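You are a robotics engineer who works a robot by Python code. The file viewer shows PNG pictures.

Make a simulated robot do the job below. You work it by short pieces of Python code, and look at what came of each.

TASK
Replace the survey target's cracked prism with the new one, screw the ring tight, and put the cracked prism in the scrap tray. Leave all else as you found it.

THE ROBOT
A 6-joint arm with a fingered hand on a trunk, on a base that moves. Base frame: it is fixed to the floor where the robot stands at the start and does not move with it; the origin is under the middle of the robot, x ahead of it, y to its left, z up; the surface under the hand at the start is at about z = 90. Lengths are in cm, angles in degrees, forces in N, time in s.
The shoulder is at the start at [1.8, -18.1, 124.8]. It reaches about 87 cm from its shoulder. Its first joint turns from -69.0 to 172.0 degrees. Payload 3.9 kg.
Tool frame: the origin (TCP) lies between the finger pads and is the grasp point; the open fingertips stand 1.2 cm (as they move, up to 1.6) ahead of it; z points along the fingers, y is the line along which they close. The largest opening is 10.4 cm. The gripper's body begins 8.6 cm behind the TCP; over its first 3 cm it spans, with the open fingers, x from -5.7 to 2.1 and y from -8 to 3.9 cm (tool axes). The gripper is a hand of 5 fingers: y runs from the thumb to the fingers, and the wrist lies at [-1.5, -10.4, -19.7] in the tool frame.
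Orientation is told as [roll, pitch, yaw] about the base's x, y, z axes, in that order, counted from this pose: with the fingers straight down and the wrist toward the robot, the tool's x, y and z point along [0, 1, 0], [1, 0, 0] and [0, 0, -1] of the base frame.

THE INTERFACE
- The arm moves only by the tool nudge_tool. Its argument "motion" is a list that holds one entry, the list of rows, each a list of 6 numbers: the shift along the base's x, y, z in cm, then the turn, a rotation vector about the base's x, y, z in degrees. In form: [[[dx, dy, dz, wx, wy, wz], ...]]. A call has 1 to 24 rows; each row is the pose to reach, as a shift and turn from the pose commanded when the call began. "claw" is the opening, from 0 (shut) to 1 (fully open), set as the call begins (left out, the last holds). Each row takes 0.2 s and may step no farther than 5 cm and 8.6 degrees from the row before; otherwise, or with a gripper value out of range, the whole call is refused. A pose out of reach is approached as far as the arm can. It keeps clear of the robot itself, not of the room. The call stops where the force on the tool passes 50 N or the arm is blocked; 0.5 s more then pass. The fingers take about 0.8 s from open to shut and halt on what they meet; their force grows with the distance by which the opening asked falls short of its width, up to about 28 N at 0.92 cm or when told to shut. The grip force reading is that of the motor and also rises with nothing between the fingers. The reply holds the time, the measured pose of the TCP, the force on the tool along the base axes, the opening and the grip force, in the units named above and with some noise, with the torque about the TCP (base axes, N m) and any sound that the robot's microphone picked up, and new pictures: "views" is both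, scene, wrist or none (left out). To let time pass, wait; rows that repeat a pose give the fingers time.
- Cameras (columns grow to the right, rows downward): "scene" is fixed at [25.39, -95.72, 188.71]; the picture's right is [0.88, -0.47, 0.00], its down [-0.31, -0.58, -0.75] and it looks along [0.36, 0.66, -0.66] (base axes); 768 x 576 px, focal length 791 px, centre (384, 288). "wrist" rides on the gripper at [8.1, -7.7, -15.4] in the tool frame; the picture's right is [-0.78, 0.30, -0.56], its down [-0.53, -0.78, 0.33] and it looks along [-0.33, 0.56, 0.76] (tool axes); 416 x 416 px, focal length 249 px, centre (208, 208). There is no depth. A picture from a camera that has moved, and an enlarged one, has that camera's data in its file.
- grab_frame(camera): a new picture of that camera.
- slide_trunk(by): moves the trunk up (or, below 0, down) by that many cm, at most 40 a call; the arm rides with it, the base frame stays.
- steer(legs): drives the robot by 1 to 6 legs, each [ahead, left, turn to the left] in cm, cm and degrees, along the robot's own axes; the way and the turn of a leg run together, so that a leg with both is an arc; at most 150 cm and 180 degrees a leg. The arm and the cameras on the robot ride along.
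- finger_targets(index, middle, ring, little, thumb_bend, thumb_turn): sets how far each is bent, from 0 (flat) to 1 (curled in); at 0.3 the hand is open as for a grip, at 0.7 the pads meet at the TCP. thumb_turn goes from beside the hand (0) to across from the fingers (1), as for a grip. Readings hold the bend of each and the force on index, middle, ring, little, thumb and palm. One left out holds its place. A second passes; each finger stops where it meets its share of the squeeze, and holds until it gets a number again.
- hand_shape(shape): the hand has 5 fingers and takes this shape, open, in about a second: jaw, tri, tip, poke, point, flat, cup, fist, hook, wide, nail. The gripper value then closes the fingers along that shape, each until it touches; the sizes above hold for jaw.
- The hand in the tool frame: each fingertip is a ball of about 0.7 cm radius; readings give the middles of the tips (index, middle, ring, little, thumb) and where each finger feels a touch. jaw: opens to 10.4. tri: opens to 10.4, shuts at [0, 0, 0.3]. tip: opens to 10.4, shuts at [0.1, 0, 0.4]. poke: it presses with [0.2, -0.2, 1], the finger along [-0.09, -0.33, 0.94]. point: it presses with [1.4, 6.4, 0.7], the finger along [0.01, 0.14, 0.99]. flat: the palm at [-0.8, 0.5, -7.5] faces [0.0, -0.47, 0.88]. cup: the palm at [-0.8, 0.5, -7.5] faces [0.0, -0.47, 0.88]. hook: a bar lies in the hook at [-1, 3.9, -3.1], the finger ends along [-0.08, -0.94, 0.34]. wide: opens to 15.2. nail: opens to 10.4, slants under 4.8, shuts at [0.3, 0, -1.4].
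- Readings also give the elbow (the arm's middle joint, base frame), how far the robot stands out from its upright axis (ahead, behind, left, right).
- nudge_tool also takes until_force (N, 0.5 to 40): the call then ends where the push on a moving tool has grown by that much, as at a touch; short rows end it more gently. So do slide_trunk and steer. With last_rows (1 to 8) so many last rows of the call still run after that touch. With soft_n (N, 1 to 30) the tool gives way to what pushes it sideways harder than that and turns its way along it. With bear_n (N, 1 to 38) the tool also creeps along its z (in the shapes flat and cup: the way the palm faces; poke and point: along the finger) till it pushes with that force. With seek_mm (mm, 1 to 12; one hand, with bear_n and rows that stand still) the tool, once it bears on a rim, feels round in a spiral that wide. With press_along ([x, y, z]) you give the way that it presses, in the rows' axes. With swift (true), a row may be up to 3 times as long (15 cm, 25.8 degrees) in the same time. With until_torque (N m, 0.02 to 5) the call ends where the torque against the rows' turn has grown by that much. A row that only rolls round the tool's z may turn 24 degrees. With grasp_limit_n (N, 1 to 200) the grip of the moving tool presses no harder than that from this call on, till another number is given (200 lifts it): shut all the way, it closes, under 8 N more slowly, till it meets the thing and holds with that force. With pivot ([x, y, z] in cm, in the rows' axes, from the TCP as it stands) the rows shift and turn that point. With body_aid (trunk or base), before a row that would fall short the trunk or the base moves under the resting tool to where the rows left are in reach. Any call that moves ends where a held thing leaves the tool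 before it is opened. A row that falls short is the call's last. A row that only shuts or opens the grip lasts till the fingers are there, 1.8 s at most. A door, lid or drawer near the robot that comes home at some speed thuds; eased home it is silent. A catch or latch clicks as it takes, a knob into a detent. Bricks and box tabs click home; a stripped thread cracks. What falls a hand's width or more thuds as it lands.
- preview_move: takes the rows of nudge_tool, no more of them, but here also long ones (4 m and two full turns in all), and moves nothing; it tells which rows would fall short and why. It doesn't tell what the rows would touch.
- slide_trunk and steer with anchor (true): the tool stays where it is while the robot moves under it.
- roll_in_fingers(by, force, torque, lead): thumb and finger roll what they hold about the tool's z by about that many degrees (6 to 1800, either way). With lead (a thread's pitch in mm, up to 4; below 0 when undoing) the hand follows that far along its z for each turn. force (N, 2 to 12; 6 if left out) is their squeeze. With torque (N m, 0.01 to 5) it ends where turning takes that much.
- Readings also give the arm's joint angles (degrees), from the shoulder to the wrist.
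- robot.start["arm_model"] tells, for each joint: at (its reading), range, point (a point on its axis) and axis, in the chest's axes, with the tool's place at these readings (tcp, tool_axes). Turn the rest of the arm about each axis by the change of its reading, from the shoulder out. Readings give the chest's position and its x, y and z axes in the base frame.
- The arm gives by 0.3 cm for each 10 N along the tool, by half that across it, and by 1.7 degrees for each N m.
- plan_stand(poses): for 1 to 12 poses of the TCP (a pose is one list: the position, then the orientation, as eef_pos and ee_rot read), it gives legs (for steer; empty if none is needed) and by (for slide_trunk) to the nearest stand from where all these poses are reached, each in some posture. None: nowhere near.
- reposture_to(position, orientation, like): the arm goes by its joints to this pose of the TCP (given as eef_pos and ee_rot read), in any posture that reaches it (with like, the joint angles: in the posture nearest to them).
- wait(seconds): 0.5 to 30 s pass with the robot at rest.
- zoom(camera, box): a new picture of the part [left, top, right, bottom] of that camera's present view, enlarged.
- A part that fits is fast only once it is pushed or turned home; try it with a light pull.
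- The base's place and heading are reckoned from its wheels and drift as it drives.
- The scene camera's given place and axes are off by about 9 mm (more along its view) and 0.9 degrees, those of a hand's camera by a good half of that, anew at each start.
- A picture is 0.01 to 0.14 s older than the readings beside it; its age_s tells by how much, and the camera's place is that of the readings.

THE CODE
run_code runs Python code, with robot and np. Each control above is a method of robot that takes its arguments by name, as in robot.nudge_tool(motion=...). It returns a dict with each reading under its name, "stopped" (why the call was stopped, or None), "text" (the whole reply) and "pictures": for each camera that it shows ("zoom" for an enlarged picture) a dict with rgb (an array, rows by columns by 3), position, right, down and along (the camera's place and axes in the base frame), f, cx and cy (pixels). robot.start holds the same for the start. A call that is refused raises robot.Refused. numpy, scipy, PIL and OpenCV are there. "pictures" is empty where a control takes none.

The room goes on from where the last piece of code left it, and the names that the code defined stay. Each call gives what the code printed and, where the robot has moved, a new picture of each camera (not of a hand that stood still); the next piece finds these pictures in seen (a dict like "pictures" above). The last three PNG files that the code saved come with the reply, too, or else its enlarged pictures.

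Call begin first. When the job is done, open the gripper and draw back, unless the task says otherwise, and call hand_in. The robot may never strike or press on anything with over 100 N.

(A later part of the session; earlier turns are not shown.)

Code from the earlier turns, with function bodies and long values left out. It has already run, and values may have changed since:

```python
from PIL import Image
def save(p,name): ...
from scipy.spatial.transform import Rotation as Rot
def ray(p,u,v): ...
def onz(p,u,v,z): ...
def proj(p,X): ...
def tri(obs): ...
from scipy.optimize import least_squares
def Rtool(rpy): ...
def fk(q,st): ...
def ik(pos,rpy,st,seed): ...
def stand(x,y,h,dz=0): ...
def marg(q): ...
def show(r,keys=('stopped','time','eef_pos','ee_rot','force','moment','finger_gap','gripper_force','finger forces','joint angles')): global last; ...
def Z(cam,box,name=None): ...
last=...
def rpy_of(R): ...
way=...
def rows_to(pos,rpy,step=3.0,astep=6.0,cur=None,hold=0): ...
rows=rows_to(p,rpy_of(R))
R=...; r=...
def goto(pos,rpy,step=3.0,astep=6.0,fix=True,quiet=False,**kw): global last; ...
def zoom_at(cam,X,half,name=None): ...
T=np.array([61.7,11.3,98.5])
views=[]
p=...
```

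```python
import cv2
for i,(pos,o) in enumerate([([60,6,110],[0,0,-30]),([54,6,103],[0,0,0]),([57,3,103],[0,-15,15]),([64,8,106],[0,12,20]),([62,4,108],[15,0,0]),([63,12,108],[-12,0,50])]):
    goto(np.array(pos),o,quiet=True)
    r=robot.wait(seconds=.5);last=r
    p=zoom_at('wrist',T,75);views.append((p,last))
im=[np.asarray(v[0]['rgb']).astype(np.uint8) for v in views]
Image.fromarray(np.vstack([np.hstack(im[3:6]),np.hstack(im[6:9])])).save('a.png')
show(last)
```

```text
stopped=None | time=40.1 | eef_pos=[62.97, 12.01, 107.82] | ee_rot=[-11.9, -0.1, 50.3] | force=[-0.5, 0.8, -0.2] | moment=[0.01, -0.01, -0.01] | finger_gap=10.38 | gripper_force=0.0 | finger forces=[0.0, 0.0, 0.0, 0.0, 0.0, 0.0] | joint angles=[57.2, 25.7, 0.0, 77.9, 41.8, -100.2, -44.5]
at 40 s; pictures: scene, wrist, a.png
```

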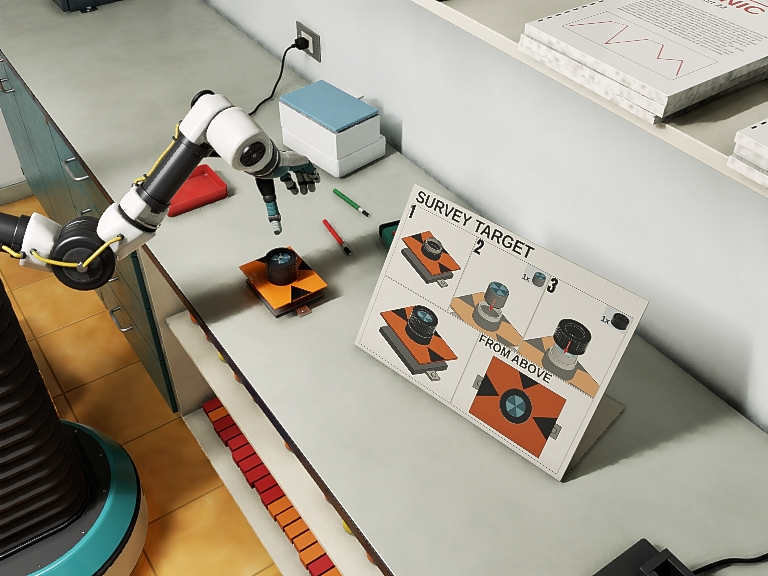

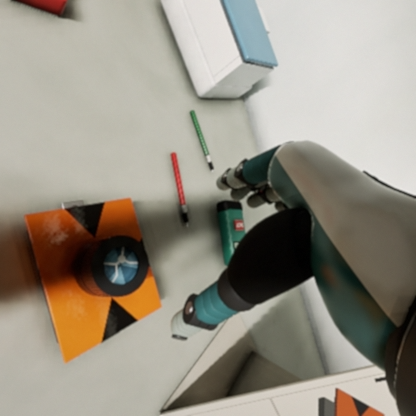

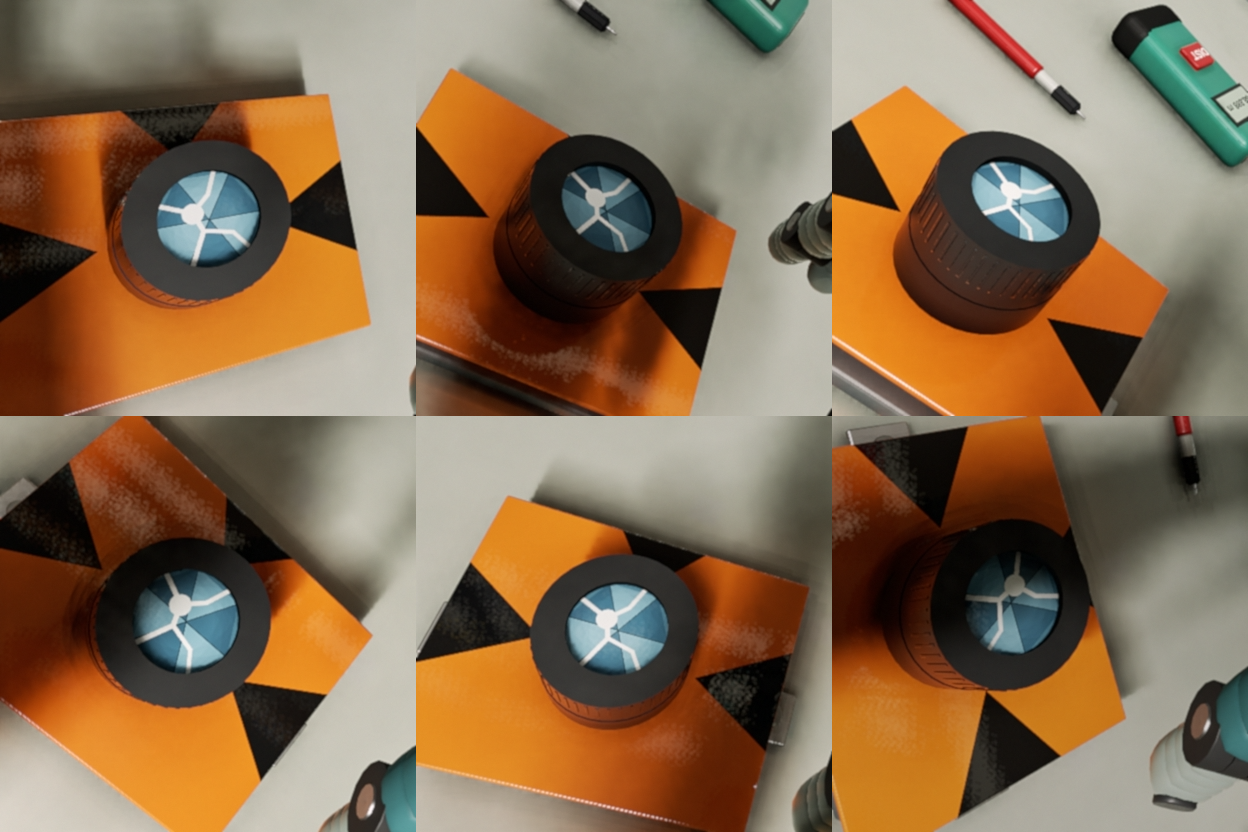

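```python
obs={
'dot':{0:(184.5,203),1:(177,178.5),2:(193.5,217.5),3:(192,214.5),4:(595.5-416,197.5),5:(1010.5-832,190),6:(180,605-416),7:(606.5-416,620-416),8:(1015-832,585-416)},
'A':{0:(44,44),1:(164,23),4:(451-416,68),5:(906-832,86),7:(508-416,495-416)},
'B':{0:(323,162),1:(326,303),2:(273,34),3:(328,94),4:(736-416,231),5:(1168-832,290),6:(372,635-416),7:(809-416,588-416),8:(1125-832,717-416)},
'tp':{0:(80,203),1:(95,147),2:(77,271),3:(97,252),4:(489-416,217),5:(900-832,211),6:(100,570-416),8:(941-832,527-416)},
'tm':{0:(247,276),1:(181,297),4:(640-416,291),5:(1048-832,319),7:(696-416,678-416),8:(987-832,691-416)},
'pen':{1:(343,80),4:(617-416,35),5:(1085-832,118),8:(1196-832,494-416)},
}
def corr(p,c):
    # c: 3 shift + 3 rot (deg) in camera axes
    M=np.array([p['right'],p['down'],p['along']]).T
    q=dict(p);q['position']=np.array(p['position'])+M@c[:3]
    M2=M@Rot.from_rotvec(np.radians(c[3:6])).as_matrix()
    q['right'],q['down'],q['along']=M2.T
    return q
names=list(obs)
X0=[tri([(views[i][0],*uv) for i,uv in obs[n].items()]) for n in names]
for n,x in zip(names,X0):print(n,x[0].round(2),np.abs(x[1]).max())
def res(x):
    c=x[:6];out=[]
    for k,n in enumerate(names):
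        for i,uv in obs[n].items(): out+=list((proj(corr(views[i][0],c),x[6+3*k:9+3*k])-uv)/2)
    return np.r_[out,c[:3]/.4,c[3:6]/.5]
s=least_squares(res,np.r_[np.zeros(6),np.concatenate([x[0] for x in X0])])
CW=s.x[:6];print(CW.round(2),np.sqrt(np.mean(s.fun**2))*2)
print(np.sqrt(np.diag(np.linalg.inv(s.jac.T@s.jac)))[:9].round(2))
PT={n:s.x[6+3*k:9+3*k] for k,n in enumerate(names)}
for n in names:print(n,PT[n].round(2))
print('mid',(PT['tp']+PT['tm'])/2)
```

```text
dot [61.37 12.26 98.53] 14.5
A [65.75 19.27 94.28] 10.5
B [67.45  5.61 94.62] 11.1
tp [60.64 14.89 94.8 ] 16.7
tm [61.03  8.52 95.61] 17.1
pen [75.96 15.31 91.82] 5.6
[ 0.13  0.57  0.06 -0.68 -1.03  0.58] 2.8340423369859136
[0.14 0.14 0.12 0.27 0.27 0.16 0.04 0.04 0.11]
dot [60.83 12.05 97.86]
A [65.13 19.08 93.76]
B [66.89  5.29 93.67]
tp [60.15 14.74 93.89]
tm [60.43  8.22 94.99]
pen [75.79 14.84 90.71]
mid [60.28691398 11.48045213 94.43828467]
at 40 s; pictures: none, as the robot has not moved
```

```python
for i in (0,1,4,8): obs['tm'].pop(i,None)
obs['tp'].pop(6,None)
s=least_squares(res,s.x,loss='soft_l1')
CW=s.x[:6];print(CW.round(2),np.sqrt(np.mean(s.fun**2))*2)
PT={n:s.x[6+3*k:9+3*k] for k,n in enumerate(names)}
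for n in names:
    print(n,PT[n].round(2),{i:np.round(proj(corr(views[i][0],CW),PT[n])-uv,1).tolist() for i,uv in obs[n].items()})
# ring top outer edge points (hand-picked)
edge={0:[(120,215),(197,136),(269,212),(196,298)],1:[(97,192),(180,112),(259,200),(180,279)],2:[(123,228),(215,126),(298,205),(200,322)],3:[(122,222),(210,140),(291,208),(200,301)],
4:[(530-416,195),(590-416,135),(682-416,222),(620-416,283)],5:[(936-832,180),(1000-832,131),(1100-832,222),(1035-832,272)],6:[(96,612-416),(188,537-416),(271,610-416),(180,707-416)],7:[(531-416,635-416),(620-416,555-416),(700-416,622-416),(610-416,707-416)],8:[(931-832,608-416),(1015-832,519-416),(1089-832,600-416),(1005-832,688-416)]}
def fitcircle(data,x0,fixz=None,fixr=None):
    def f(x):
        z=x[2] if fixz is None else fixz; rr=x[3] if fixr is None else fixr
        return np.array([np.linalg.norm(onz(p,u,v,z)[:2]-x[:2])-rr for p,pts in data for u,v in pts])
    s=least_squares(f,x0);x=s.x.copy()
    if fixz is not None:x[2]=fixz
    if fixr is not None:x[3]=fixr
    return x.round(3),np.sqrt(np.mean(s.fun**2)).round(3)
print(fitcircle([(corr(views[i][0],CW),e) for i,e in edge.items()],[60.6,11.8,98.2,2.5]))
for i,e in edge.items(): print(i,fitcircle([(corr(views[i][0],CW),e)],[60.6,11.8,98.2,2.5],fixz=98.2))
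```

```text
[ 0.08  0.52 -0.02 -0.68 -0.79  0.38] 1.0246293333962118
dot [60.83 12.04 97.94] {0: [0.5, -2.2], 1: [0.8, -0.0], 2: [0.1, 0.6], 3: [0.4, 0.5], 4: [0.7, 1.5], 5: [-0.5, 0.3], 6: [0.6, -0.9], 7: [-2.9, -0.5], 8: [-0.5, 0.7]}
A [65.16 19.05 93.78] {0: [0.0, -1.6], 1: [1.0, -0.4], 4: [1.4, 1.3], 5: [-0.8, 0.1], 7: [-1.4, 0.8]}
B [66.9   5.27 93.81] {0: [0.9, -1.1], 1: [-0.2, 0.1], 2: [-0.2, -0.6], 3: [0.1, 0.7], 4: [1.3, 0.7], 5: [-0.8, -0.1], 6: [0.1, -0.5], 7: [-1.9, -0.1], 8: [-0.2, 0.8]}
tp [60.17 14.71 93.96] {0: [0.9, -2.5], 1: [0.3, -0.3], 2: [-0.2, 0.0], 3: [-0.0, 0.9], 4: [0.5, 0.9], 5: [-0.5, -0.4], 8: [-0.9, 0.4]}
tm [61.1   8.16 93.83] {5: [0.1, 0.1], 7: [-0.2, -0.1]}
pen [76.02 14.85 90.62] {1: [0.9, -0.3], 4: [0.8, -0.3], 5: [-0.6, 0.4], 8: [-1.2, -0.2]}
(array([60.635, 11.467, 98.296,  2.841]), np.float64(0.05))
0 (array([60.575, 11.431, 98.2  ,  2.845]), np.float64(0.003))
1 (array([60.698, 11.518, 98.2  ,  2.827]), np.float64(0.004))
2 (array([60.59 , 11.412, 98.2  ,  2.865]), np.float64(0.008))
3 (array([60.672, 11.426, 98.2  ,  2.87 ]), np.float64(0.008))
4 (array([60.707, 11.493, 98.2  ,  2.851]), np.float64(0.012))
5 (array([60.728, 11.47 , 98.2  ,  2.893]), np.float64(0.028))
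6 (array([60.635, 11.468, 98.2  ,  2.858]), np.float64(0.011))
7 (array([60.726, 11.375, 98.2  ,  2.849]), np.float64(0.019))
8 (array([60.692, 11.527, 98.2  ,  2.819]), np.float64(0.004))
at 40 s; pictures: none, as the robot has not moved
```

```python
C=np.array([60.64,11.46])
goto(np.r_[C,104],[0,0,0])
zero=[[[0,0,0,0,0,0]]]
for sh in ['tip','tri']:
    r=robot.hand_shape(shape=sh);print(sh,r['finger_gap'],r['fingertips'])
    for c in [.7,.55,.42]:
        r=robot.nudge_tool(motion=zero,claw=c);print(c,r['finger_gap'],r['fingertips'],r['bend'])
r=robot.nudge_tool(motion=zero,claw=.75);show(r)
p=zoom_at('scene',np.r_[C,102],60,'a.png')
```

```text
stopped=None | time=43.0 | eef_pos=[60.63, 11.51, 103.92] | ee_rot=[0.0, 0.2, 0.1] | force=[0.4, -0.4, 0.1] | moment=[0.0, 0.0, 0.03] | finger_gap=10.38 | gripper_force=0.1 | finger forces=[0.0, 0.1, 0.1, 0.1, 0.0, 0.0] | joint angles=[45.9, 21.7, 0.0, 89.9, 17.7, -97.3, 4.6]
tip 10.34 [[0.05, 5.87, 0.34], [-0.91, -0.34, -4.63], [-2.56, -0.74, -5.29], [-3.53, -0.91, -5.71], [0.0, -5.88, 0.17]]
0.7 7.29 [[-0.07, 4.31, 0.36], [-0.92, -0.3, -4.6], [-2.57, -0.68, -5.53], [-3.63, -0.78, -6.16], [-0.01, -4.44, 0.35]] [0.42, 0.93, 0.95, 0.96, 0.43, 0.99]
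0.55 5.58 [[-0.03, 3.47, 0.39], [-0.92, -0.3, -4.6], [-2.57, -0.68, -5.53], [-3.74, -0.83, -6.17], [-0.07, -3.6, 0.29]] [0.48, 0.93, 0.95, 0.96, 0.49, 1.0]
0.42 4.31 [[0.01, 2.87, 0.39], [-0.9, -0.39, -4.66], [-2.57, -0.68, -5.53], [-3.71, -0.81, -6.17], [-0.02, -2.93, 0.3]] [0.53, 0.93, 0.95, 0.96, 0.55, 1.0]
tri 9.58 [[0.9, 5.76, 0.28], [-0.92, 5.52, 0.38], [-2.57, -0.68, -5.53], [-3.71, -0.81, -6.17], [-0.02, -5.8, 0.26]]
0.7 7.21 [[0.92, 4.32, 0.35], [-0.85, 4.43, 0.42], [-2.57, -0.68, -5.53], [-3.71, -0.81, -6.17], [-0.04, -4.37, 0.29]] [0.42, 0.42, 0.95, 0.96, 0.43, 0.99]
0.55 5.64 [[0.88, 3.45, 0.38], [-0.74, 3.52, 0.41], [-2.57, -0.68, -5.53], [-3.71, -0.81, -6.17], [0.1, -3.61, 0.37]] [0.48, 0.48, 0.95, 0.96, 0.49, 1.0]
0.42 4.33 [[0.9, 2.92, 0.37], [-0.99, 2.95, 0.4], [-2.57, -0.68, -5.53], [-3.71, -0.87, -6.21], [-0.07, -2.9, 0.34]] [0.53, 0.53, 0.95, 0.96, 0.53, 1.0]
stopped=None | time=53.1 | eef_pos=[60.64, 11.52, 103.94] | ee_rot=[0.0, 0.2, 0.1] | force=[0.5, 0.8, 0.2] | moment=[0.01, 0.02, 0.01] | finger_gap=7.66 | gripper_force=0.0 | finger forces=[0.0, 0.0, 0.0, 0.0, 0.1, 0.0] | joint angles=[45.9, 21.7, 0.0, 89.9, 17.7, -97.2, 4.6]
at 53 s; pictures: scene, wrist, a.png
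```

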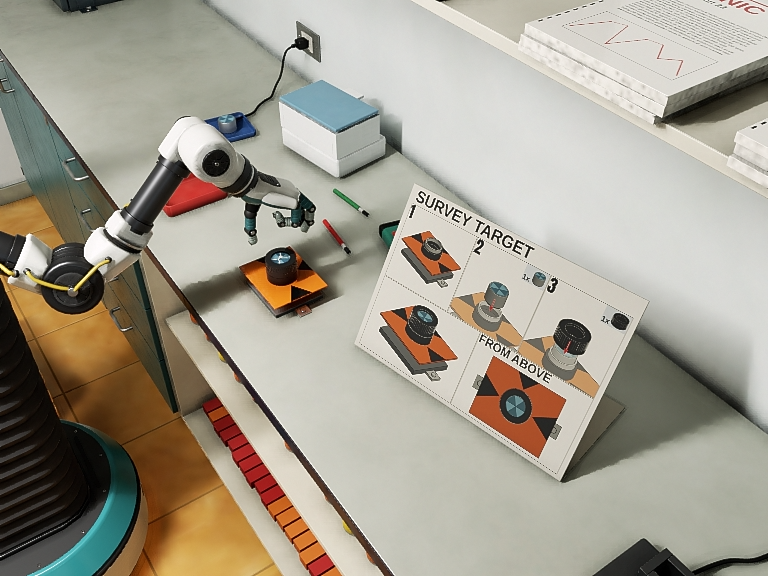

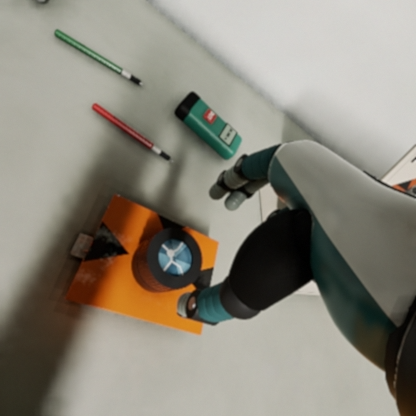

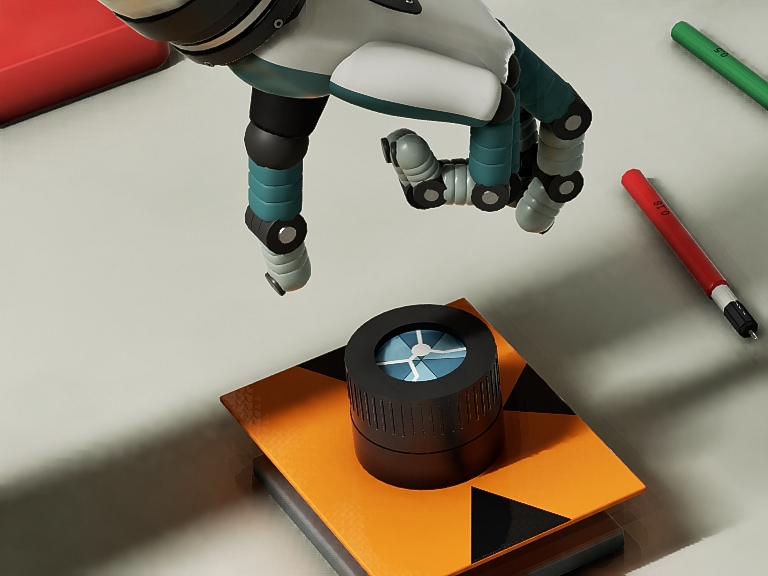

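```python
goto(np.r_[C,102],[0,0,-45],claw=.78)
goto(np.r_[C,97.5],[0,0,-45],step=1,until_force=5)
p=zoom_at('scene',np.r_[C,99],50,'a.png')
r=robot.nudge_tool(motion=[[[0]*6]*3],claw=0,grasp_limit_n=6);print(r['text']);last=r
p=zoom_at('wrist',np.r_[C,98],75,'b.png')
```

```text
stopped=None | time=56.0 | eef_pos=[60.53, 11.47, 101.94] | ee_rot=[0.1, 0.1, -45.2] | force=[-0.5, -1.2, 0.2] | moment=[0.0, 0.01, 0.03] | finger_gap=8.09 | gripper_force=0.0 | finger forces=[0.0, 0.1, 0.0, 0.0, 0.0, 0.1] | joint angles=[47.5, 9.2, 0.0, 80.6, -19.9, -99.1, 38.7]
stopped=None | time=59.0 | eef_pos=[60.63, 11.5, 97.63] | ee_rot=[0.1, 0.1, -45.3] | force=[0.2, -0.7, -0.3] | moment=[-0.04, -0.02, 0.02] | finger_gap=8.09 | gripper_force=0.2 | finger forces=[0.1, 0.0, 0.0, 0.0, 0.0, 0.1] | joint angles=[43.3, 9.1, 0.0, 79.1, -19.6, -94.2, 41.4]
time: 61.1
eef_pos: [60.64, 11.48, 97.66]
ee_rot: [0.1, 0.0, -45.3]
force: [1.9, -0.9, 1.1]
mean force: [0.43, -0.31, 0.14]
moment: [0.01, 0.0, -0.01]
finger_gap: 4.95
gripper_force: 5.7
shape: tri
bend: [0.51, 0.5, 0.99, 1.0, 0.5, 1.0]
finger forces: [3.4, 3.5, 0.0, 0.0, 5.1, 0.1]
fingertips: [[0.91, 3.19, 0.43], [-0.87, 3.26, 0.42], [-2.56, -0.57, -6.09], [-3.59, -0.67, -6.74], [-0.01, -3.42, 0.36]]
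touch: [[0.69, 2.67, 0.41], [-0.79, 2.69, 0.41], -, -, [0.03, -2.79, 0.37]]
joint angles: [43.3, 9.1, 0.0, 79.2, -19.6, -94.2, 41.3]
elbow: [25.49, 21.79, 102.19]
joints allow a turn about the tool's z of: [70.0, -120.0]
trunk travel left (down, up): [-35.2, 10.5]
robot x, y, heading: [-2.72, 42.16, 6.6]
stands out: [64.3, 32.2, 29.1, 44.0]
chest position: [-4.68, 41.35, 124.74]
chest axes: [[0.9927, 0.1162, -0.0333], [-0.1162, 0.9932, 0.0027], [0.0334, 0.0012, 0.9994]]
at 61 s; pictures: scene, wrist, a.png, b.png
```

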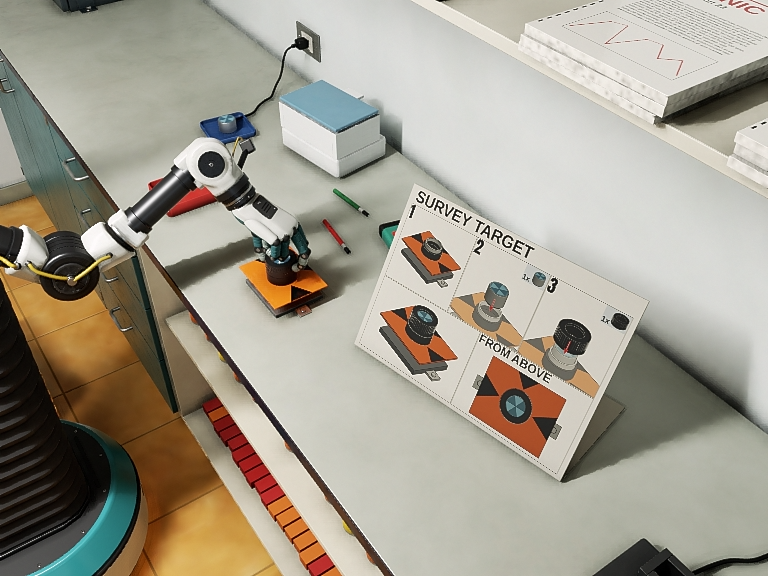

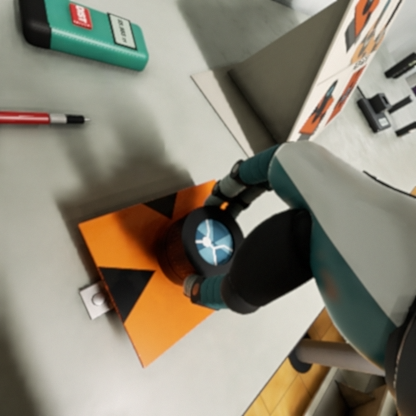

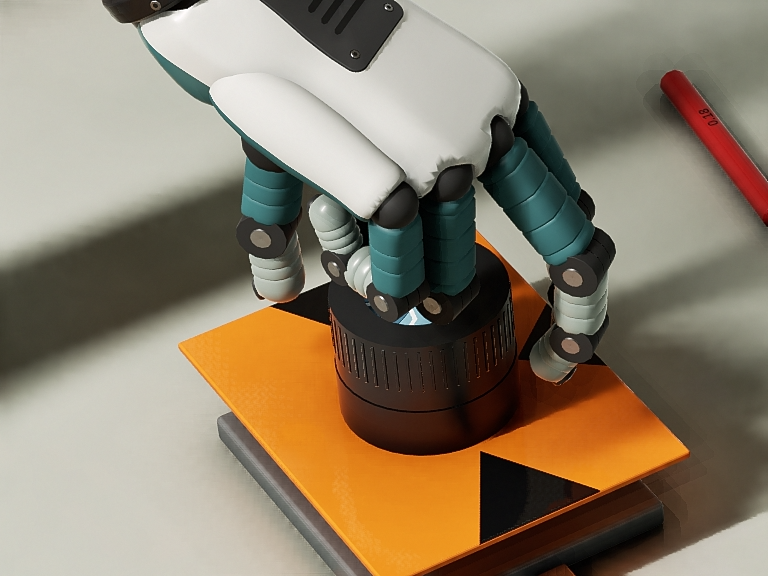

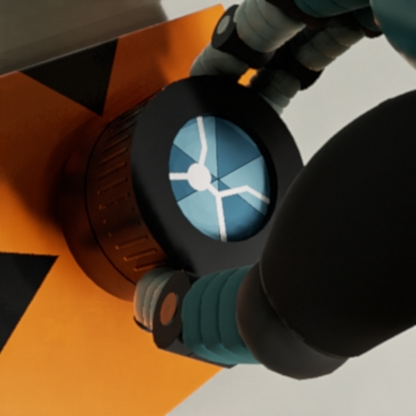

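```python
def sh2(r):
    global last
    last=r
    print(r['stopped'],'pos',r['eef_pos'],'rot',r['ee_rot'],'F',r.get('mean force',r['force']),'M',r['moment'],'gap',r['finger_gap'],'ff',r['finger forces'],'touch',r.get('touch'),[l for l in r['text'].split('\n') if 'sound' in l or 'hear' in l])
r=robot.nudge_tool(motion=[[[0,0,-.15,0,0,0]]*3],claw=0,grasp_limit_n=22);sh2(r)
for k in range(5):
    r=robot.nudge_tool(motion=[[[0,0,0,0,0,2],[0,0,0,0,0,4],[0,0,0.02,0,0,6]]],until_torque=1.0);sh2(r)
    if r['stopped']:break
p=zoom_at('wrist',np.r_[C,98],75,'b.png')
```

```text
None pos [60.61, 11.49, 97.6] rot [0.2, 0.1, -45.3] F [1.56, -0.54, 2.84] M [0.03, 0.02, 0.01] gap 4.58 ff [11.9, 11.7, 0.0, 0.1, 22.0, 0.0] touch [[0.87, 2.7, 0.39], [-0.84, 2.8, 0.45], None, None, [0.01, -2.82, 0.28]] []
None pos [60.59, 11.37, 97.72] rot [0.2, 0.0, -39.9] F [0.6, -1.7, 2.4] M [0.02, 0.03, -0.27] gap 4.57 ff [12.0, 11.7, 0.0, 0.0, 22.5, 0.0] touch [[0.62, 2.68, 0.44], [-0.93, 2.68, 0.35], None, None, [0.27, -2.84, 0.33]] []
None pos [60.63, 11.42, 97.73] rot [0.1, 0.1, -34.2] F [0.1, -1.1, 2.5] M [-0.02, 0.06, -0.32] gap 4.51 ff [10.7, 12.3, 0.1, 0.0, 23.3, 0.0] touch [[0.74, 2.69, 0.38], [-0.92, 2.65, 0.36], None, None, [0.2, -2.72, 0.28]] []
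None pos [60.58, 11.67, 97.55] rot [0.2, 0.1, -27.9] F [2.3, 0.9, 2.0] M [-0.03, -0.05, -0.19] gap 4.46 ff [10.5, 13.2, 0.1, 0.1, 22.6, 0.1] touch [[0.84, 2.59, 0.39], [-0.82, 2.81, 0.45], None, None, [-0.26, -2.8, 0.26]] []
None pos [60.55, 11.66, 97.55] rot [0.4, 0.0, -21.6] F [2.9, 2.1, 2.7] M [-0.07, -0.03, -0.06] gap 4.44 ff [10.7, 13.2, 0.0, 0.0, 21.6, 0.0] touch [[0.81, 2.65, 0.33], [-0.68, 2.75, 0.34], None, None, [-0.32, -2.83, 0.31]] []
None pos [60.55, 11.43, 97.48] rot [0.2, 0.2, -15.4] F [0.7, 1.1, 0.5] M [-0.01, 0.0, -0.02] gap 4.44 ff [10.4, 11.5, 0.0, 0.0, 21.9, 0.0] touch [[0.89, 2.52, 0.38], [-0.74, 2.7, 0.41], None, None, [-0.11, -2.81, 0.24]] []
at 66 s; pictures: scene, wrist, b.png
```

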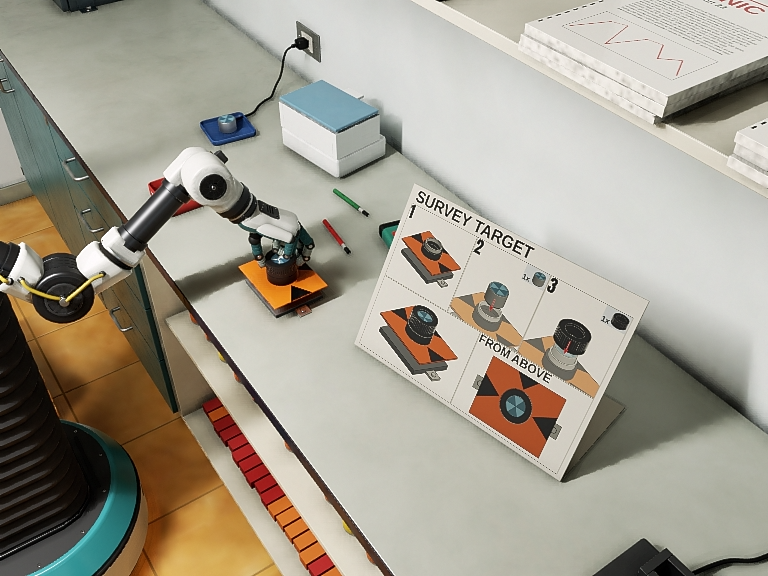

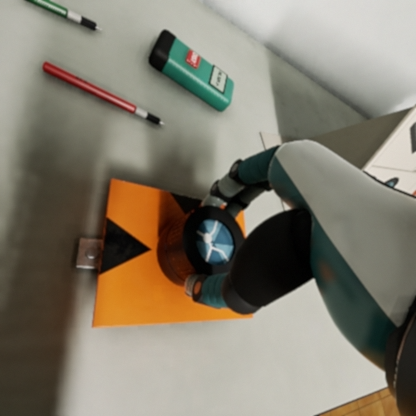

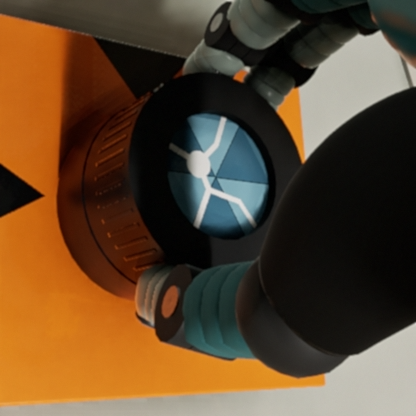

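```python
turned=last['ee_rot'][2]+45.3
def turn_to(yaw,dz=0,astep=6,**kw):
    # pure turn about the vertical, pulled back to the ring axis
    d=yaw-last['ee_rot'][2];n=int(max(1,np.ceil(abs(d)/astep)))
    rows=[[0,0,dz*k/n,0,0,d*k/n] for k in range(1,n+1)]
    return robot.nudge_tool(motion=[rows],**kw)
y0=last['ee_rot'][2]
r=turn_to(20,dz=.03,until_torque=.4,grasp_limit_n=12);sh2(r)
r=turn_to(55,dz=.03,until_torque=.4);sh2(r)
turned+=last['ee_rot'][2]-y0;print('turned',turned, last['joint angles'])
r=robot.nudge_tool(motion=[[[0,0,.1,0,0,0],[0,0,.2,0,0,0],[0,0,.2,0,0,0],[0,0,.2,0,0,0]]]);sh2(r)
p=zoom_at('scene',np.r_[C,97],48,'a.png')
```

```text
None pos [60.52, 11.43, 97.51] rot [0.2, 0.1, 20.3] F [0.8, 0.0, 0.7] M [-0.04, -0.02, -0.04] gap 4.73 ff [6.2, 7.7, 0.1, 0.0, 12.3, 0.0] touch [[0.8, 2.56, 0.41], [-0.8, 2.69, 0.42], None, None, [0.07, -2.79, 0.34]] []
None pos [60.5, 11.43, 97.52] rot [0.3, 0.0, 54.9] F [0.6, 1.5, 1.6] M [0.01, 0.01, -0.03] gap 4.73 ff [6.3, 7.5, 0.0, 0.0, 12.8, 0.1] touch [[0.83, 2.58, 0.45], [-0.82, 2.72, 0.34], None, None, [-0.03, -2.82, 0.24]] []
turned 100.19999999999999 [51.5, 28.4, 0.0, 67.6, 52.5, -97.5, -49.8]
None pos [60.58, 11.58, 97.68] rot [0.3, 0.0, 54.8] F [-1.5, 2.29, -1.57] M [0.06, -0.05, -0.02] gap 4.72 ff [6.5, 7.6, 0.0, 0.0, 12.6, 0.0] touch [[0.8, 2.56, 0.38], [-0.76, 2.68, 0.35], None, None, [-0.09, -2.8, 0.29]] []
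at 71 s; pictures: scene, wrist, a.png
```

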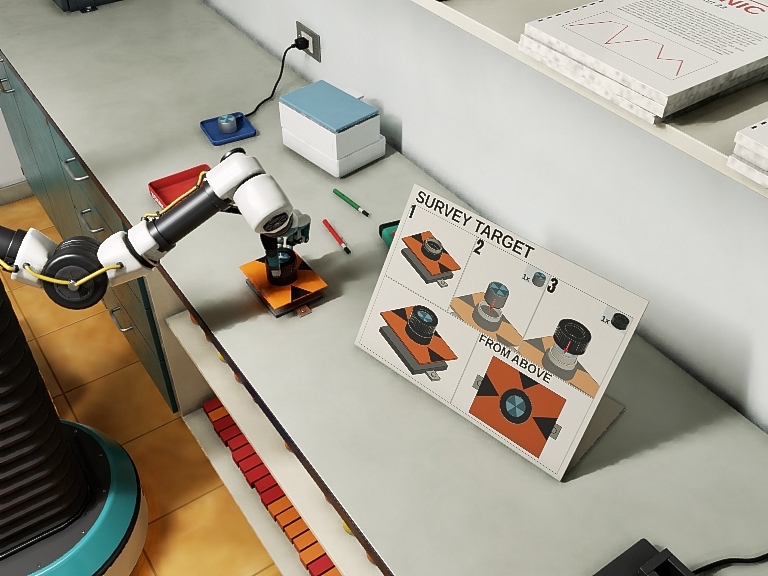

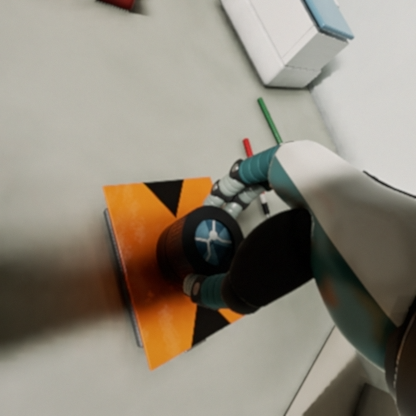

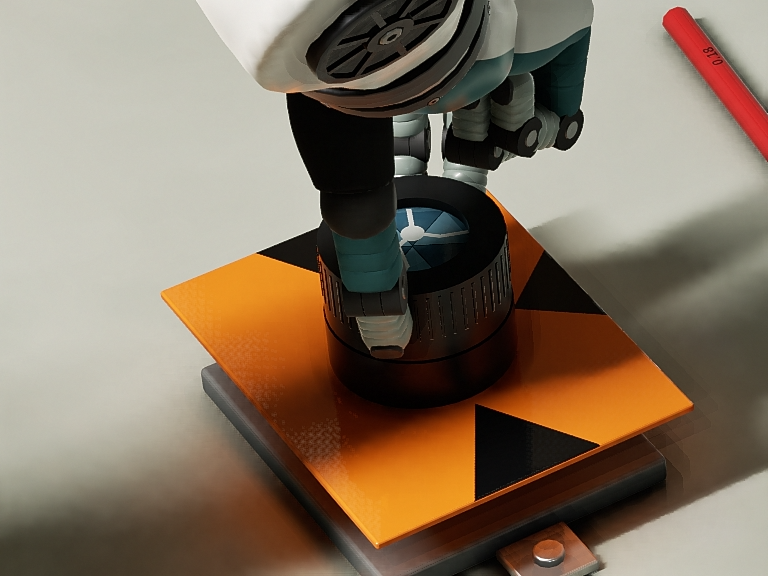

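```python
def hold(n=3,**kw):
    global last
    last=robot.nudge_tool(motion=[[[0]*6]*n],**kw);return last
def unscrew_stroke(z):
    global turned,last
    hold(2,claw=.72)
    goto(np.r_[C,z],[0,0,-50],astep=8,quiet=True)
    sh2(hold(4,claw=0,grasp_limit_n=12))
    y0=last['ee_rot'][2]
    sh2(turn_to(50,dz=.1,until_torque=.4))
    turned+=last['ee_rot'][2]-y0
    r=robot.nudge_tool(motion=[[[0,0,.15,0,0,0]]+[[0,0,.3,0,0,0]]*5]);print('turned',round(turned),'pull:');sh2(r)
    return r['mean force'][2]
for k in range(3):
    fz=unscrew_stroke(97.5+turned/360*.2)
    if fz>-1.5:break
p=zoom_at('scene',np.r_[C,97],48,'a.png')
```

```text
None pos [60.54, 11.31, 97.47] rot [-0.3, -0.1, -49.9] F [0.57, -0.41, 0.01] M [0.05, -0.01, 0.03] gap 4.9 ff [6.0, 6.0, 0.1, 0.0, 10.9, 0.0] touch [[0.77, 2.65, 0.35], [-0.83, 2.6, 0.44], None, None, [-0.02, -2.89, 0.22]] []
None pos [60.61, 11.36, 97.62] rot [0.2, -0.4, 50.0] F [-0.3, 2.3, -1.5] M [-0.04, 0.02, -0.05] gap 4.84 ff [6.3, 5.9, 0.0, 0.0, 10.5, 0.0] touch [[0.77, 2.58, 0.41], [-0.77, 2.57, 0.44], None, None, [0.12, -2.92, 0.29]] []
turned 200 pull:
None pos [60.59, 11.37, 97.67] rot [0.5, -0.3, 50.0] F [-1.35, 2.63, -6.16] M [0.0, 0.02, -0.02] gap 4.84 ff [5.7, 5.8, 0.0, 0.0, 10.3, 0.0] touch [[0.78, 2.62, 0.4], [-0.83, 2.65, 0.45], None, None, [-0.01, -2.86, 0.29]] []
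None pos [60.59, 11.61, 97.4] rot [-0.1, -0.1, -50.0] F [0.44, -0.31, 0.15] M [-0.01, 0.01, 0.0] gap 4.9 ff [6.3, 6.0, 0.1, 0.0, 11.1, 0.0] touch [[0.7, 2.8, 0.41], [-0.66, 2.77, 0.37], None, None, [-0.03, -2.71, 0.3]] []
None pos [60.47, 11.52, 97.39] rot [0.3, -0.2, 50.4] F [-1.1, -1.2, -0.6] M [-0.04, 0.06, -0.02] gap 4.88 ff [5.5, 5.1, 0.0, 0.0, 12.5, 0.0] touch [[0.68, 2.67, 0.43], [-0.65, 2.79, 0.48], None, None, [0.01, -2.8, 0.33]] []
turned 300 pull:
None pos [60.45, 11.55, 97.44] rot [0.2, -0.1, 50.3] F [-2.02, -1.84, -4.92] M [0.01, 0.0, -0.01] gap 4.87 ff [4.7, 4.9, 0.1, 0.1, 12.2, 0.0] touch [[0.68, 2.73, 0.37], [-0.67, 2.76, 0.4], None, None, [-0.13, -2.74, 0.3]] []
None pos [60.6, 11.4, 97.7] rot [0.0, 0.1, -50.1] F [0.36, -0.53, 0.06] M [0.03, 0.01, 0.03] gap 4.83 ff [5.8, 6.6, 0.1, 0.0, 10.7, 0.0] touch [[0.82, 2.64, 0.41], [-0.69, 2.61, 0.34], None, None, [0.07, -2.88, 0.34]] []
None pos [60.56, 11.4, 97.67] rot [-0.2, -0.2, 50.3] F [4.4, 1.6, 0.2] M [0.0, -0.03, -0.01] gap 4.79 ff [6.3, 7.3, 0.0, 0.0, 10.4, 0.1] touch [[0.83, 2.69, 0.38], [-0.71, 2.6, 0.31], None, None, [0.12, -2.93, 0.31]] []
turned 401 pull:
None pos [60.55, 11.39, 97.71] rot [-0.1, -0.2, 50.3] F [3.76, 1.02, -2.05] M [0.04, -0.03, -0.06] gap 4.78 ff [6.4, 7.3, 0.0, 0.0, 10.0, 0.0] touch [[0.78, 2.67, 0.39], [-0.78, 2.67, 0.36], None, None, [0.1, -2.83, 0.34]] []
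at 112 s; pictures: scene, wrist, a.png
```

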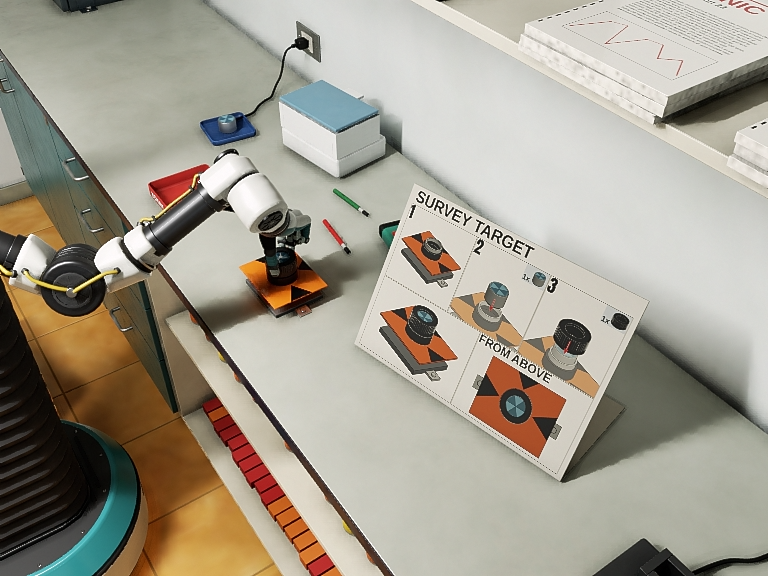

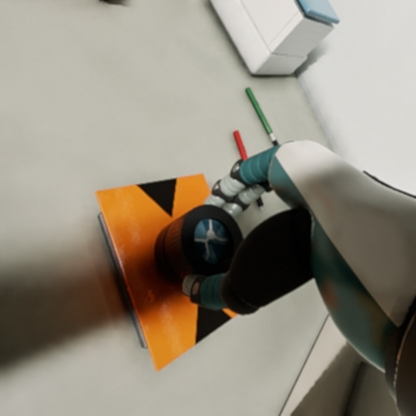

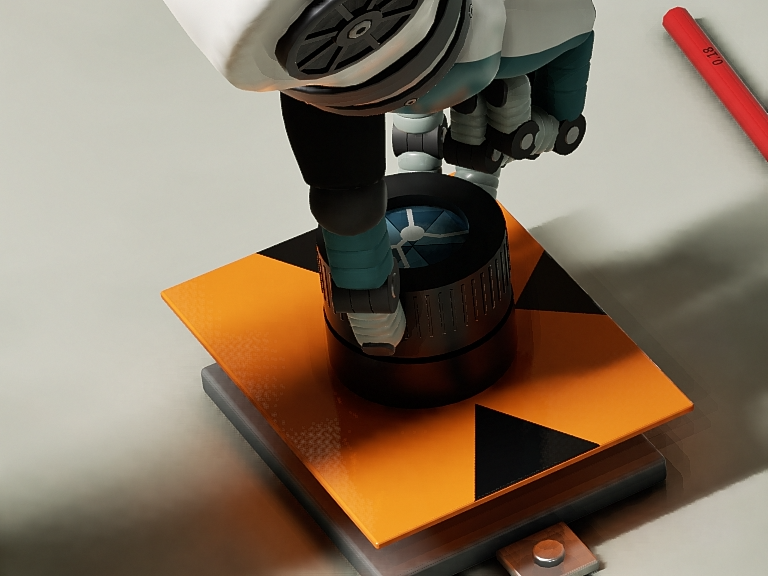

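```python
def unscrew_stroke(z):
    global turned,last
    hold(2,claw=.72)
    goto(np.r_[C,z],[0,0,-50],astep=8,quiet=True)
    sh2(hold(4,claw=0,grasp_limit_n=12))
    y0=last['ee_rot'][2]
    sh2(turn_to(50,dz=.1,until_torque=.4))
    turned+=last['ee_rot'][2]-y0
    r=robot.nudge_tool(motion=[[[0,0,.2,0,0,0]]+[[0,0,.35,0,0,0]]*5]);print('turned',round(turned),'pull:');sh2(r)
    return r['mean force'][2]
for k in range(3):
    fz=unscrew_stroke(97.5+turned/360*.2)
    if fz>-1.5:break
p=zoom_at('scene',np.r_[C,97],48,'a.png')
```

```text
None pos [60.56, 11.42, 97.67] rot [-0.1, 0.1, -50.0] F [0.25, -0.36, -0.08] M [-0.04, -0.02, -0.01] gap 4.87 ff [5.8, 6.5, 0.1, 0.0, 11.2, 0.0] touch [[0.61, 2.74, 0.4], [-0.72, 2.72, 0.35], None, None, [0.05, -2.82, 0.29]] []
None pos [60.66, 11.4, 97.8] rot [0.1, 0.1, 49.9] F [1.7, 0.5, -1.0] M [-0.03, -0.01, -0.05] gap 4.86 ff [5.8, 6.6, 0.0, 0.0, 10.6, 0.0] touch [[0.75, 2.63, 0.39], [-0.82, 2.67, 0.37], None, None, [0.08, -2.76, 0.28]] []
turned 501 pull:
None pos [60.62, 11.43, 97.81] rot [0.2, 0.2, 50.0] F [1.49, 0.48, -6.83] M [0.0, -0.01, -0.02] gap 4.79 ff [5.8, 6.3, 0.0, 0.0, 10.3, 0.1] touch [[0.72, 2.75, 0.4], [-0.74, 2.68, 0.4], None, None, [0.06, -2.86, 0.29]] []
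None pos [60.78, 11.17, 97.65] rot [0.2, 0.1, -49.6] F [0.52, -0.34, 0.11] M [-0.02, -0.01, -0.03] gap 4.85 ff [6.0, 6.1, 0.1, 0.0, 10.7, 0.1] touch [[0.78, 2.47, 0.39], [-0.8, 2.4, 0.33], None, None, [0.0, -3.01, 0.28]] []
None pos [60.71, 11.52, 97.76] rot [0.3, -0.2, 49.9] F [-2.5, 3.7, -0.5] M [-0.01, 0.0, -0.05] gap 4.8 ff [6.9, 6.2, 0.0, 0.1, 10.9, 0.0] touch [[0.84, 2.57, 0.44], [-0.68, 2.47, 0.37], None, None, [0.09, -2.94, 0.34]] []
turned 600 pull:
None pos [60.59, 11.64, 97.74] rot [0.3, 0.1, 50.1] F [-1.26, 4.08, -4.41] M [0.0, 0.02, -0.05] gap 4.76 ff [7.0, 6.4, 0.0, 0.0, 10.5, 0.0] touch [[0.84, 2.57, 0.4], [-0.73, 2.44, 0.41], None, None, [0.12, -3.0, 0.31]] []
None pos [60.82, 11.42, 97.79] rot [-0.2, -0.1, -50.1] F [0.37, -0.31, -0.09] M [-0.04, 0.01, 0.02] gap 4.77 ff [6.5, 5.9, 0.0, 0.0, 10.7, 0.1] touch [[0.7, 2.51, 0.42], [-0.84, 2.49, 0.38], None, None, [-0.03, -3.05, 0.24]] []
None pos [60.65, 11.59, 97.77] rot [-0.2, 0.1, 50.1] F [-2.6, 3.2, 0.1] M [0.0, 0.0, -0.09] gap 4.78 ff [7.1, 6.3, 0.1, 0.1, 12.3, 0.1] touch [[0.82, 2.53, 0.34], [-0.71, 2.48, 0.43], None, None, [0.08, -2.92, 0.34]] []
turned 700 pull:
None pos [60.74, 11.79, 97.77] rot [0.0, 0.1, 50.3] F [-2.11, 3.76, -4.4] M [0.0, -0.04, -0.07] gap 4.72 ff [6.9, 6.2, 0.1, 0.0, 11.3, 0.1] touch [[0.78, 2.46, 0.4], [-0.8, 2.59, 0.39], None, None, [0.16, -3.06, 0.26]] []
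at 152 s; pictures: scene, wrist, a.png
```

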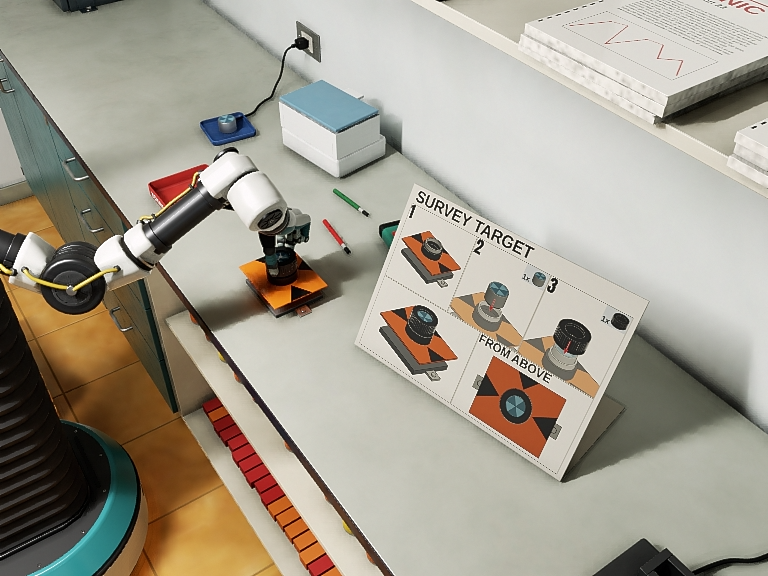

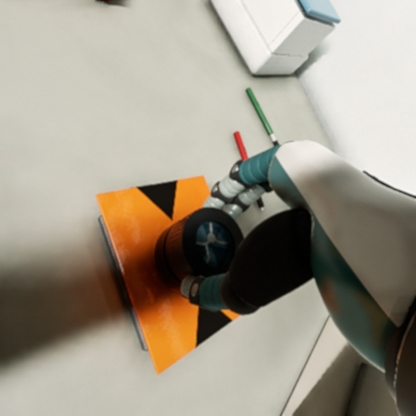

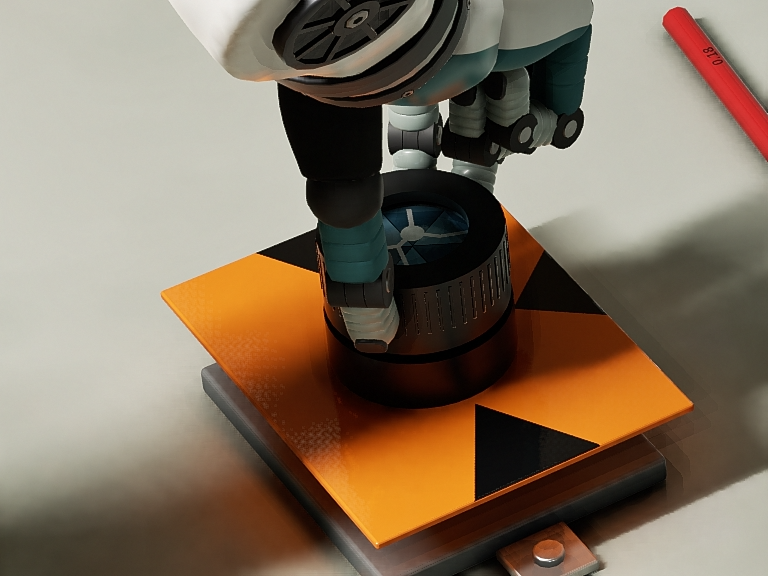

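```python
def settle(pos,rpy,n=4,tol=.08,**kw):
    global last
    for k in range(n):
        e=np.linalg.norm(np.array(last['eef_pos'])-pos);ea=Rot.from_matrix(Rtool(rpy)@Rtool(last['ee_rot']).T).magnitude()*57.3
        if e<tol and ea<.4:break
        rows=rows_to(pos,rpy,hold=2)
        g=.8
        rows=[(np.array(x)*g).tolist() for x in rows]
        last=robot.nudge_tool(motion=[rows],**kw)
        if last['stopped']: break
    return last
def unscrew_stroke(z):
    global turned,last
    hold(3,claw=.72)
    goto(np.r_[C,z],[0,0,-50],astep=8,quiet=True,fix=False);settle(np.r_[C,z],[0,0,-50])
    sh2(hold(4,claw=0,grasp_limit_n=12))
    y0=last['ee_rot'][2]
    sh2(turn_to(50,dz=.1,until_torque=.4))
    turned+=last['ee_rot'][2]-y0
    r=robot.nudge_tool(motion=[[[0,0,.2,0,0,0]]+[[0,0,.35,0,0,0]]*5]);print('turned',round(turned),'pull:');sh2(r)
    return r['mean force'][2]
for k in range(3):
    fz=unscrew_stroke(97.5+turned/360*.2)
    if fz>-1.5:break
p=zoom_at('scene',np.r_[C,97],48,'a.png')
```

```text
None pos [60.55, 11.36, 97.91] rot [0.2, 0.0, -50.0] F [0.7, -0.84, 0.1] M [0.0, -0.05, 0.02] gap 4.81 ff [6.6, 6.9, 0.0, 0.0, 10.7, 0.0] touch [[0.82, 2.6, 0.33], [-0.7, 2.5, 0.41], None, None, [-0.02, -2.93, 0.26]] []
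None pos [60.58, 11.5, 98.11] rot [-0.2, -0.3, 50.3] F [1.1, 2.2, 1.3] M [0.01, -0.01, -0.04] gap 4.73 ff [6.8, 6.9, 0.0, 0.0, 10.8, 0.0] touch [[0.78, 2.59, 0.38], [-0.69, 2.44, 0.36], None, None, [-0.04, -2.87, 0.25]] []
turned 801 pull:
None pos [60.64, 11.38, 98.05] rot [0.1, -0.3, 50.2] F [3.17, 2.22, -4.52] M [0.04, -0.04, -0.05] gap 4.73 ff [6.7, 6.5, 0.0, 0.0, 10.0, 0.0] touch [[0.71, 2.67, 0.4], [-0.75, 2.62, 0.46], None, None, [-0.02, -2.9, 0.31]] []
None pos [60.65, 11.47, 97.95] rot [0.2, -0.1, -49.9] F [0.06, 0.03, 0.01] M [-0.05, 0.01, 0.0] gap 4.91 ff [5.9, 6.0, 0.0, 0.0, 11.3, 0.0] touch [[0.72, 2.57, 0.38], [-0.78, 2.65, 0.41], None, None, [-0.01, -2.85, 0.37]] []
None pos [60.56, 11.61, 97.88] rot [0.2, 0.1, 50.0] F [-1.9, 2.4, -0.7] M [0.01, -0.01, -0.04] gap 4.87 ff [5.4, 5.8, 0.1, 0.0, 12.2, 0.0] touch [[0.85, 2.63, 0.4], [-0.88, 2.74, 0.37], None, None, [0.0, -2.91, 0.31]] []
turned 901 pull:
None pos [60.44, 11.51, 98.08] rot [0.3, 0.1, 50.0] F [-2.23, 2.29, -3.89] M [0.05, 0.02, 0.0] gap 4.87 ff [5.5, 5.9, 0.0, 0.1, 11.2, 0.0] touch [[0.72, 2.63, 0.35], [-0.8, 2.66, 0.44], None, None, [0.06, -2.79, 0.24]] []
None pos [60.66, 11.4, 98.1] rot [0.1, 0.0, -49.7] F [0.43, -0.54, 0.12] M [-0.04, 0.02, 0.01] gap 4.8 ff [5.8, 6.9, 0.0, 0.0, 11.0, 0.1] touch [[0.63, 2.63, 0.41], [-0.62, 2.52, 0.37], None, None, [-0.01, -2.89, 0.29]] []
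None pos [60.55, 11.49, 98.1] rot [-0.1, 0.0, 50.0] F [3.0, 2.8, 1.7] M [0.05, -0.06, -0.02] gap 4.76 ff [6.0, 8.1, 0.0, 0.1, 10.6, 0.1] touch [[0.74, 2.68, 0.41], [-0.59, 2.56, 0.37], None, None, [-0.05, -2.82, 0.29]] []
turned 1000 pull:
None pos [60.64, 11.44, 98.21] rot [0.1, 0.1, 50.2] F [1.42, 3.12, -4.51] M [0.01, -0.05, -0.01] gap 4.74 ff [6.4, 7.7, 0.1, 0.0, 10.4, 0.1] touch [[0.72, 2.7, 0.39], [-0.71, 2.55, 0.4], None, None, [0.09, -2.87, 0.26]] []
at 198 s; pictures: scene, wrist, a.png
```

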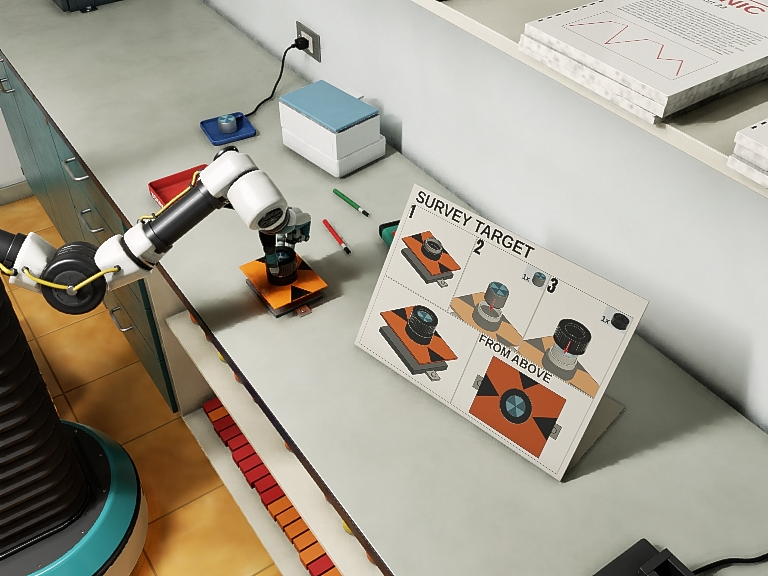

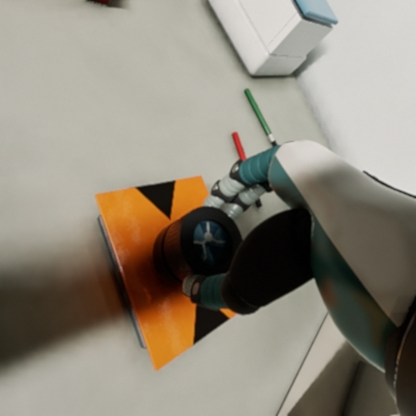

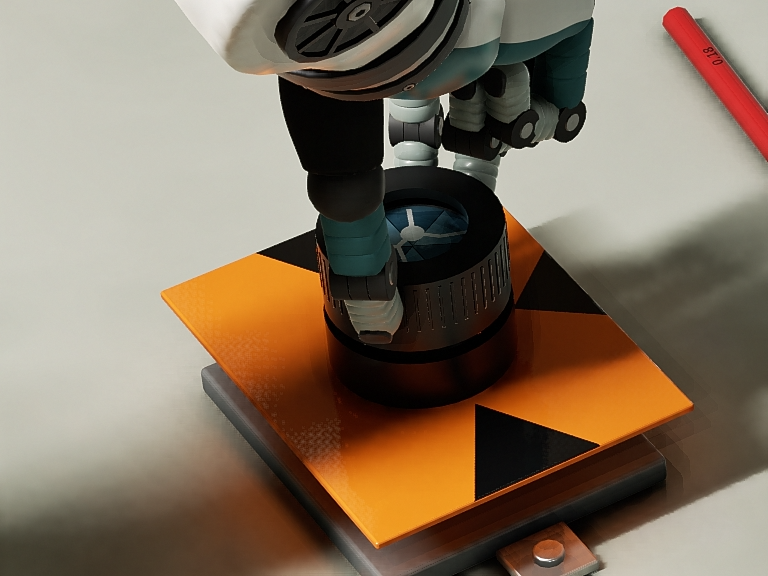

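```python
for k in range(3):
    fz=unscrew_stroke(97.5+turned/360*.18)
    if fz>-1.5:break
p=zoom_at('scene',np.r_[C,97],48,'a.png')
```

```text
None pos [60.69, 11.42, 97.99] rot [0.2, 0.1, -50.2] F [0.29, -0.37, 0.04] M [0.03, 0.01, -0.04] gap 4.84 ff [6.4, 5.9, 0.1, 0.1, 11.0, 0.1] touch [[0.75, 2.65, 0.41], [-0.77, 2.58, 0.4], None, None, [0.02, -2.89, 0.23]] []
None pos [60.54, 11.43, 98.06] rot [0.4, 0.2, 50.3] F [-1.7, 2.0, 0.1] M [0.02, 0.0, 0.0] gap 4.75 ff [6.2, 5.6, 0.0, 0.0, 11.4, 0.1] touch [[0.76, 2.6, 0.42], [-0.8, 2.53, 0.41], None, None, [-0.16, -3.03, 0.31]] []
turned 1101 pull:
None pos [60.68, 11.59, 98.34] rot [0.4, 0.3, 50.0] F [-0.71, 0.34, -1.07] M [0.02, -0.03, 0.0] gap 4.75 ff [6.2, 5.7, 0.0, 0.1, 11.5, 0.0] touch [[0.81, 2.5, 0.38], [-0.83, 2.57, 0.45], None, None, [-0.19, -3.03, 0.36]] []
at 212 s; pictures: scene, wrist, a.png
```

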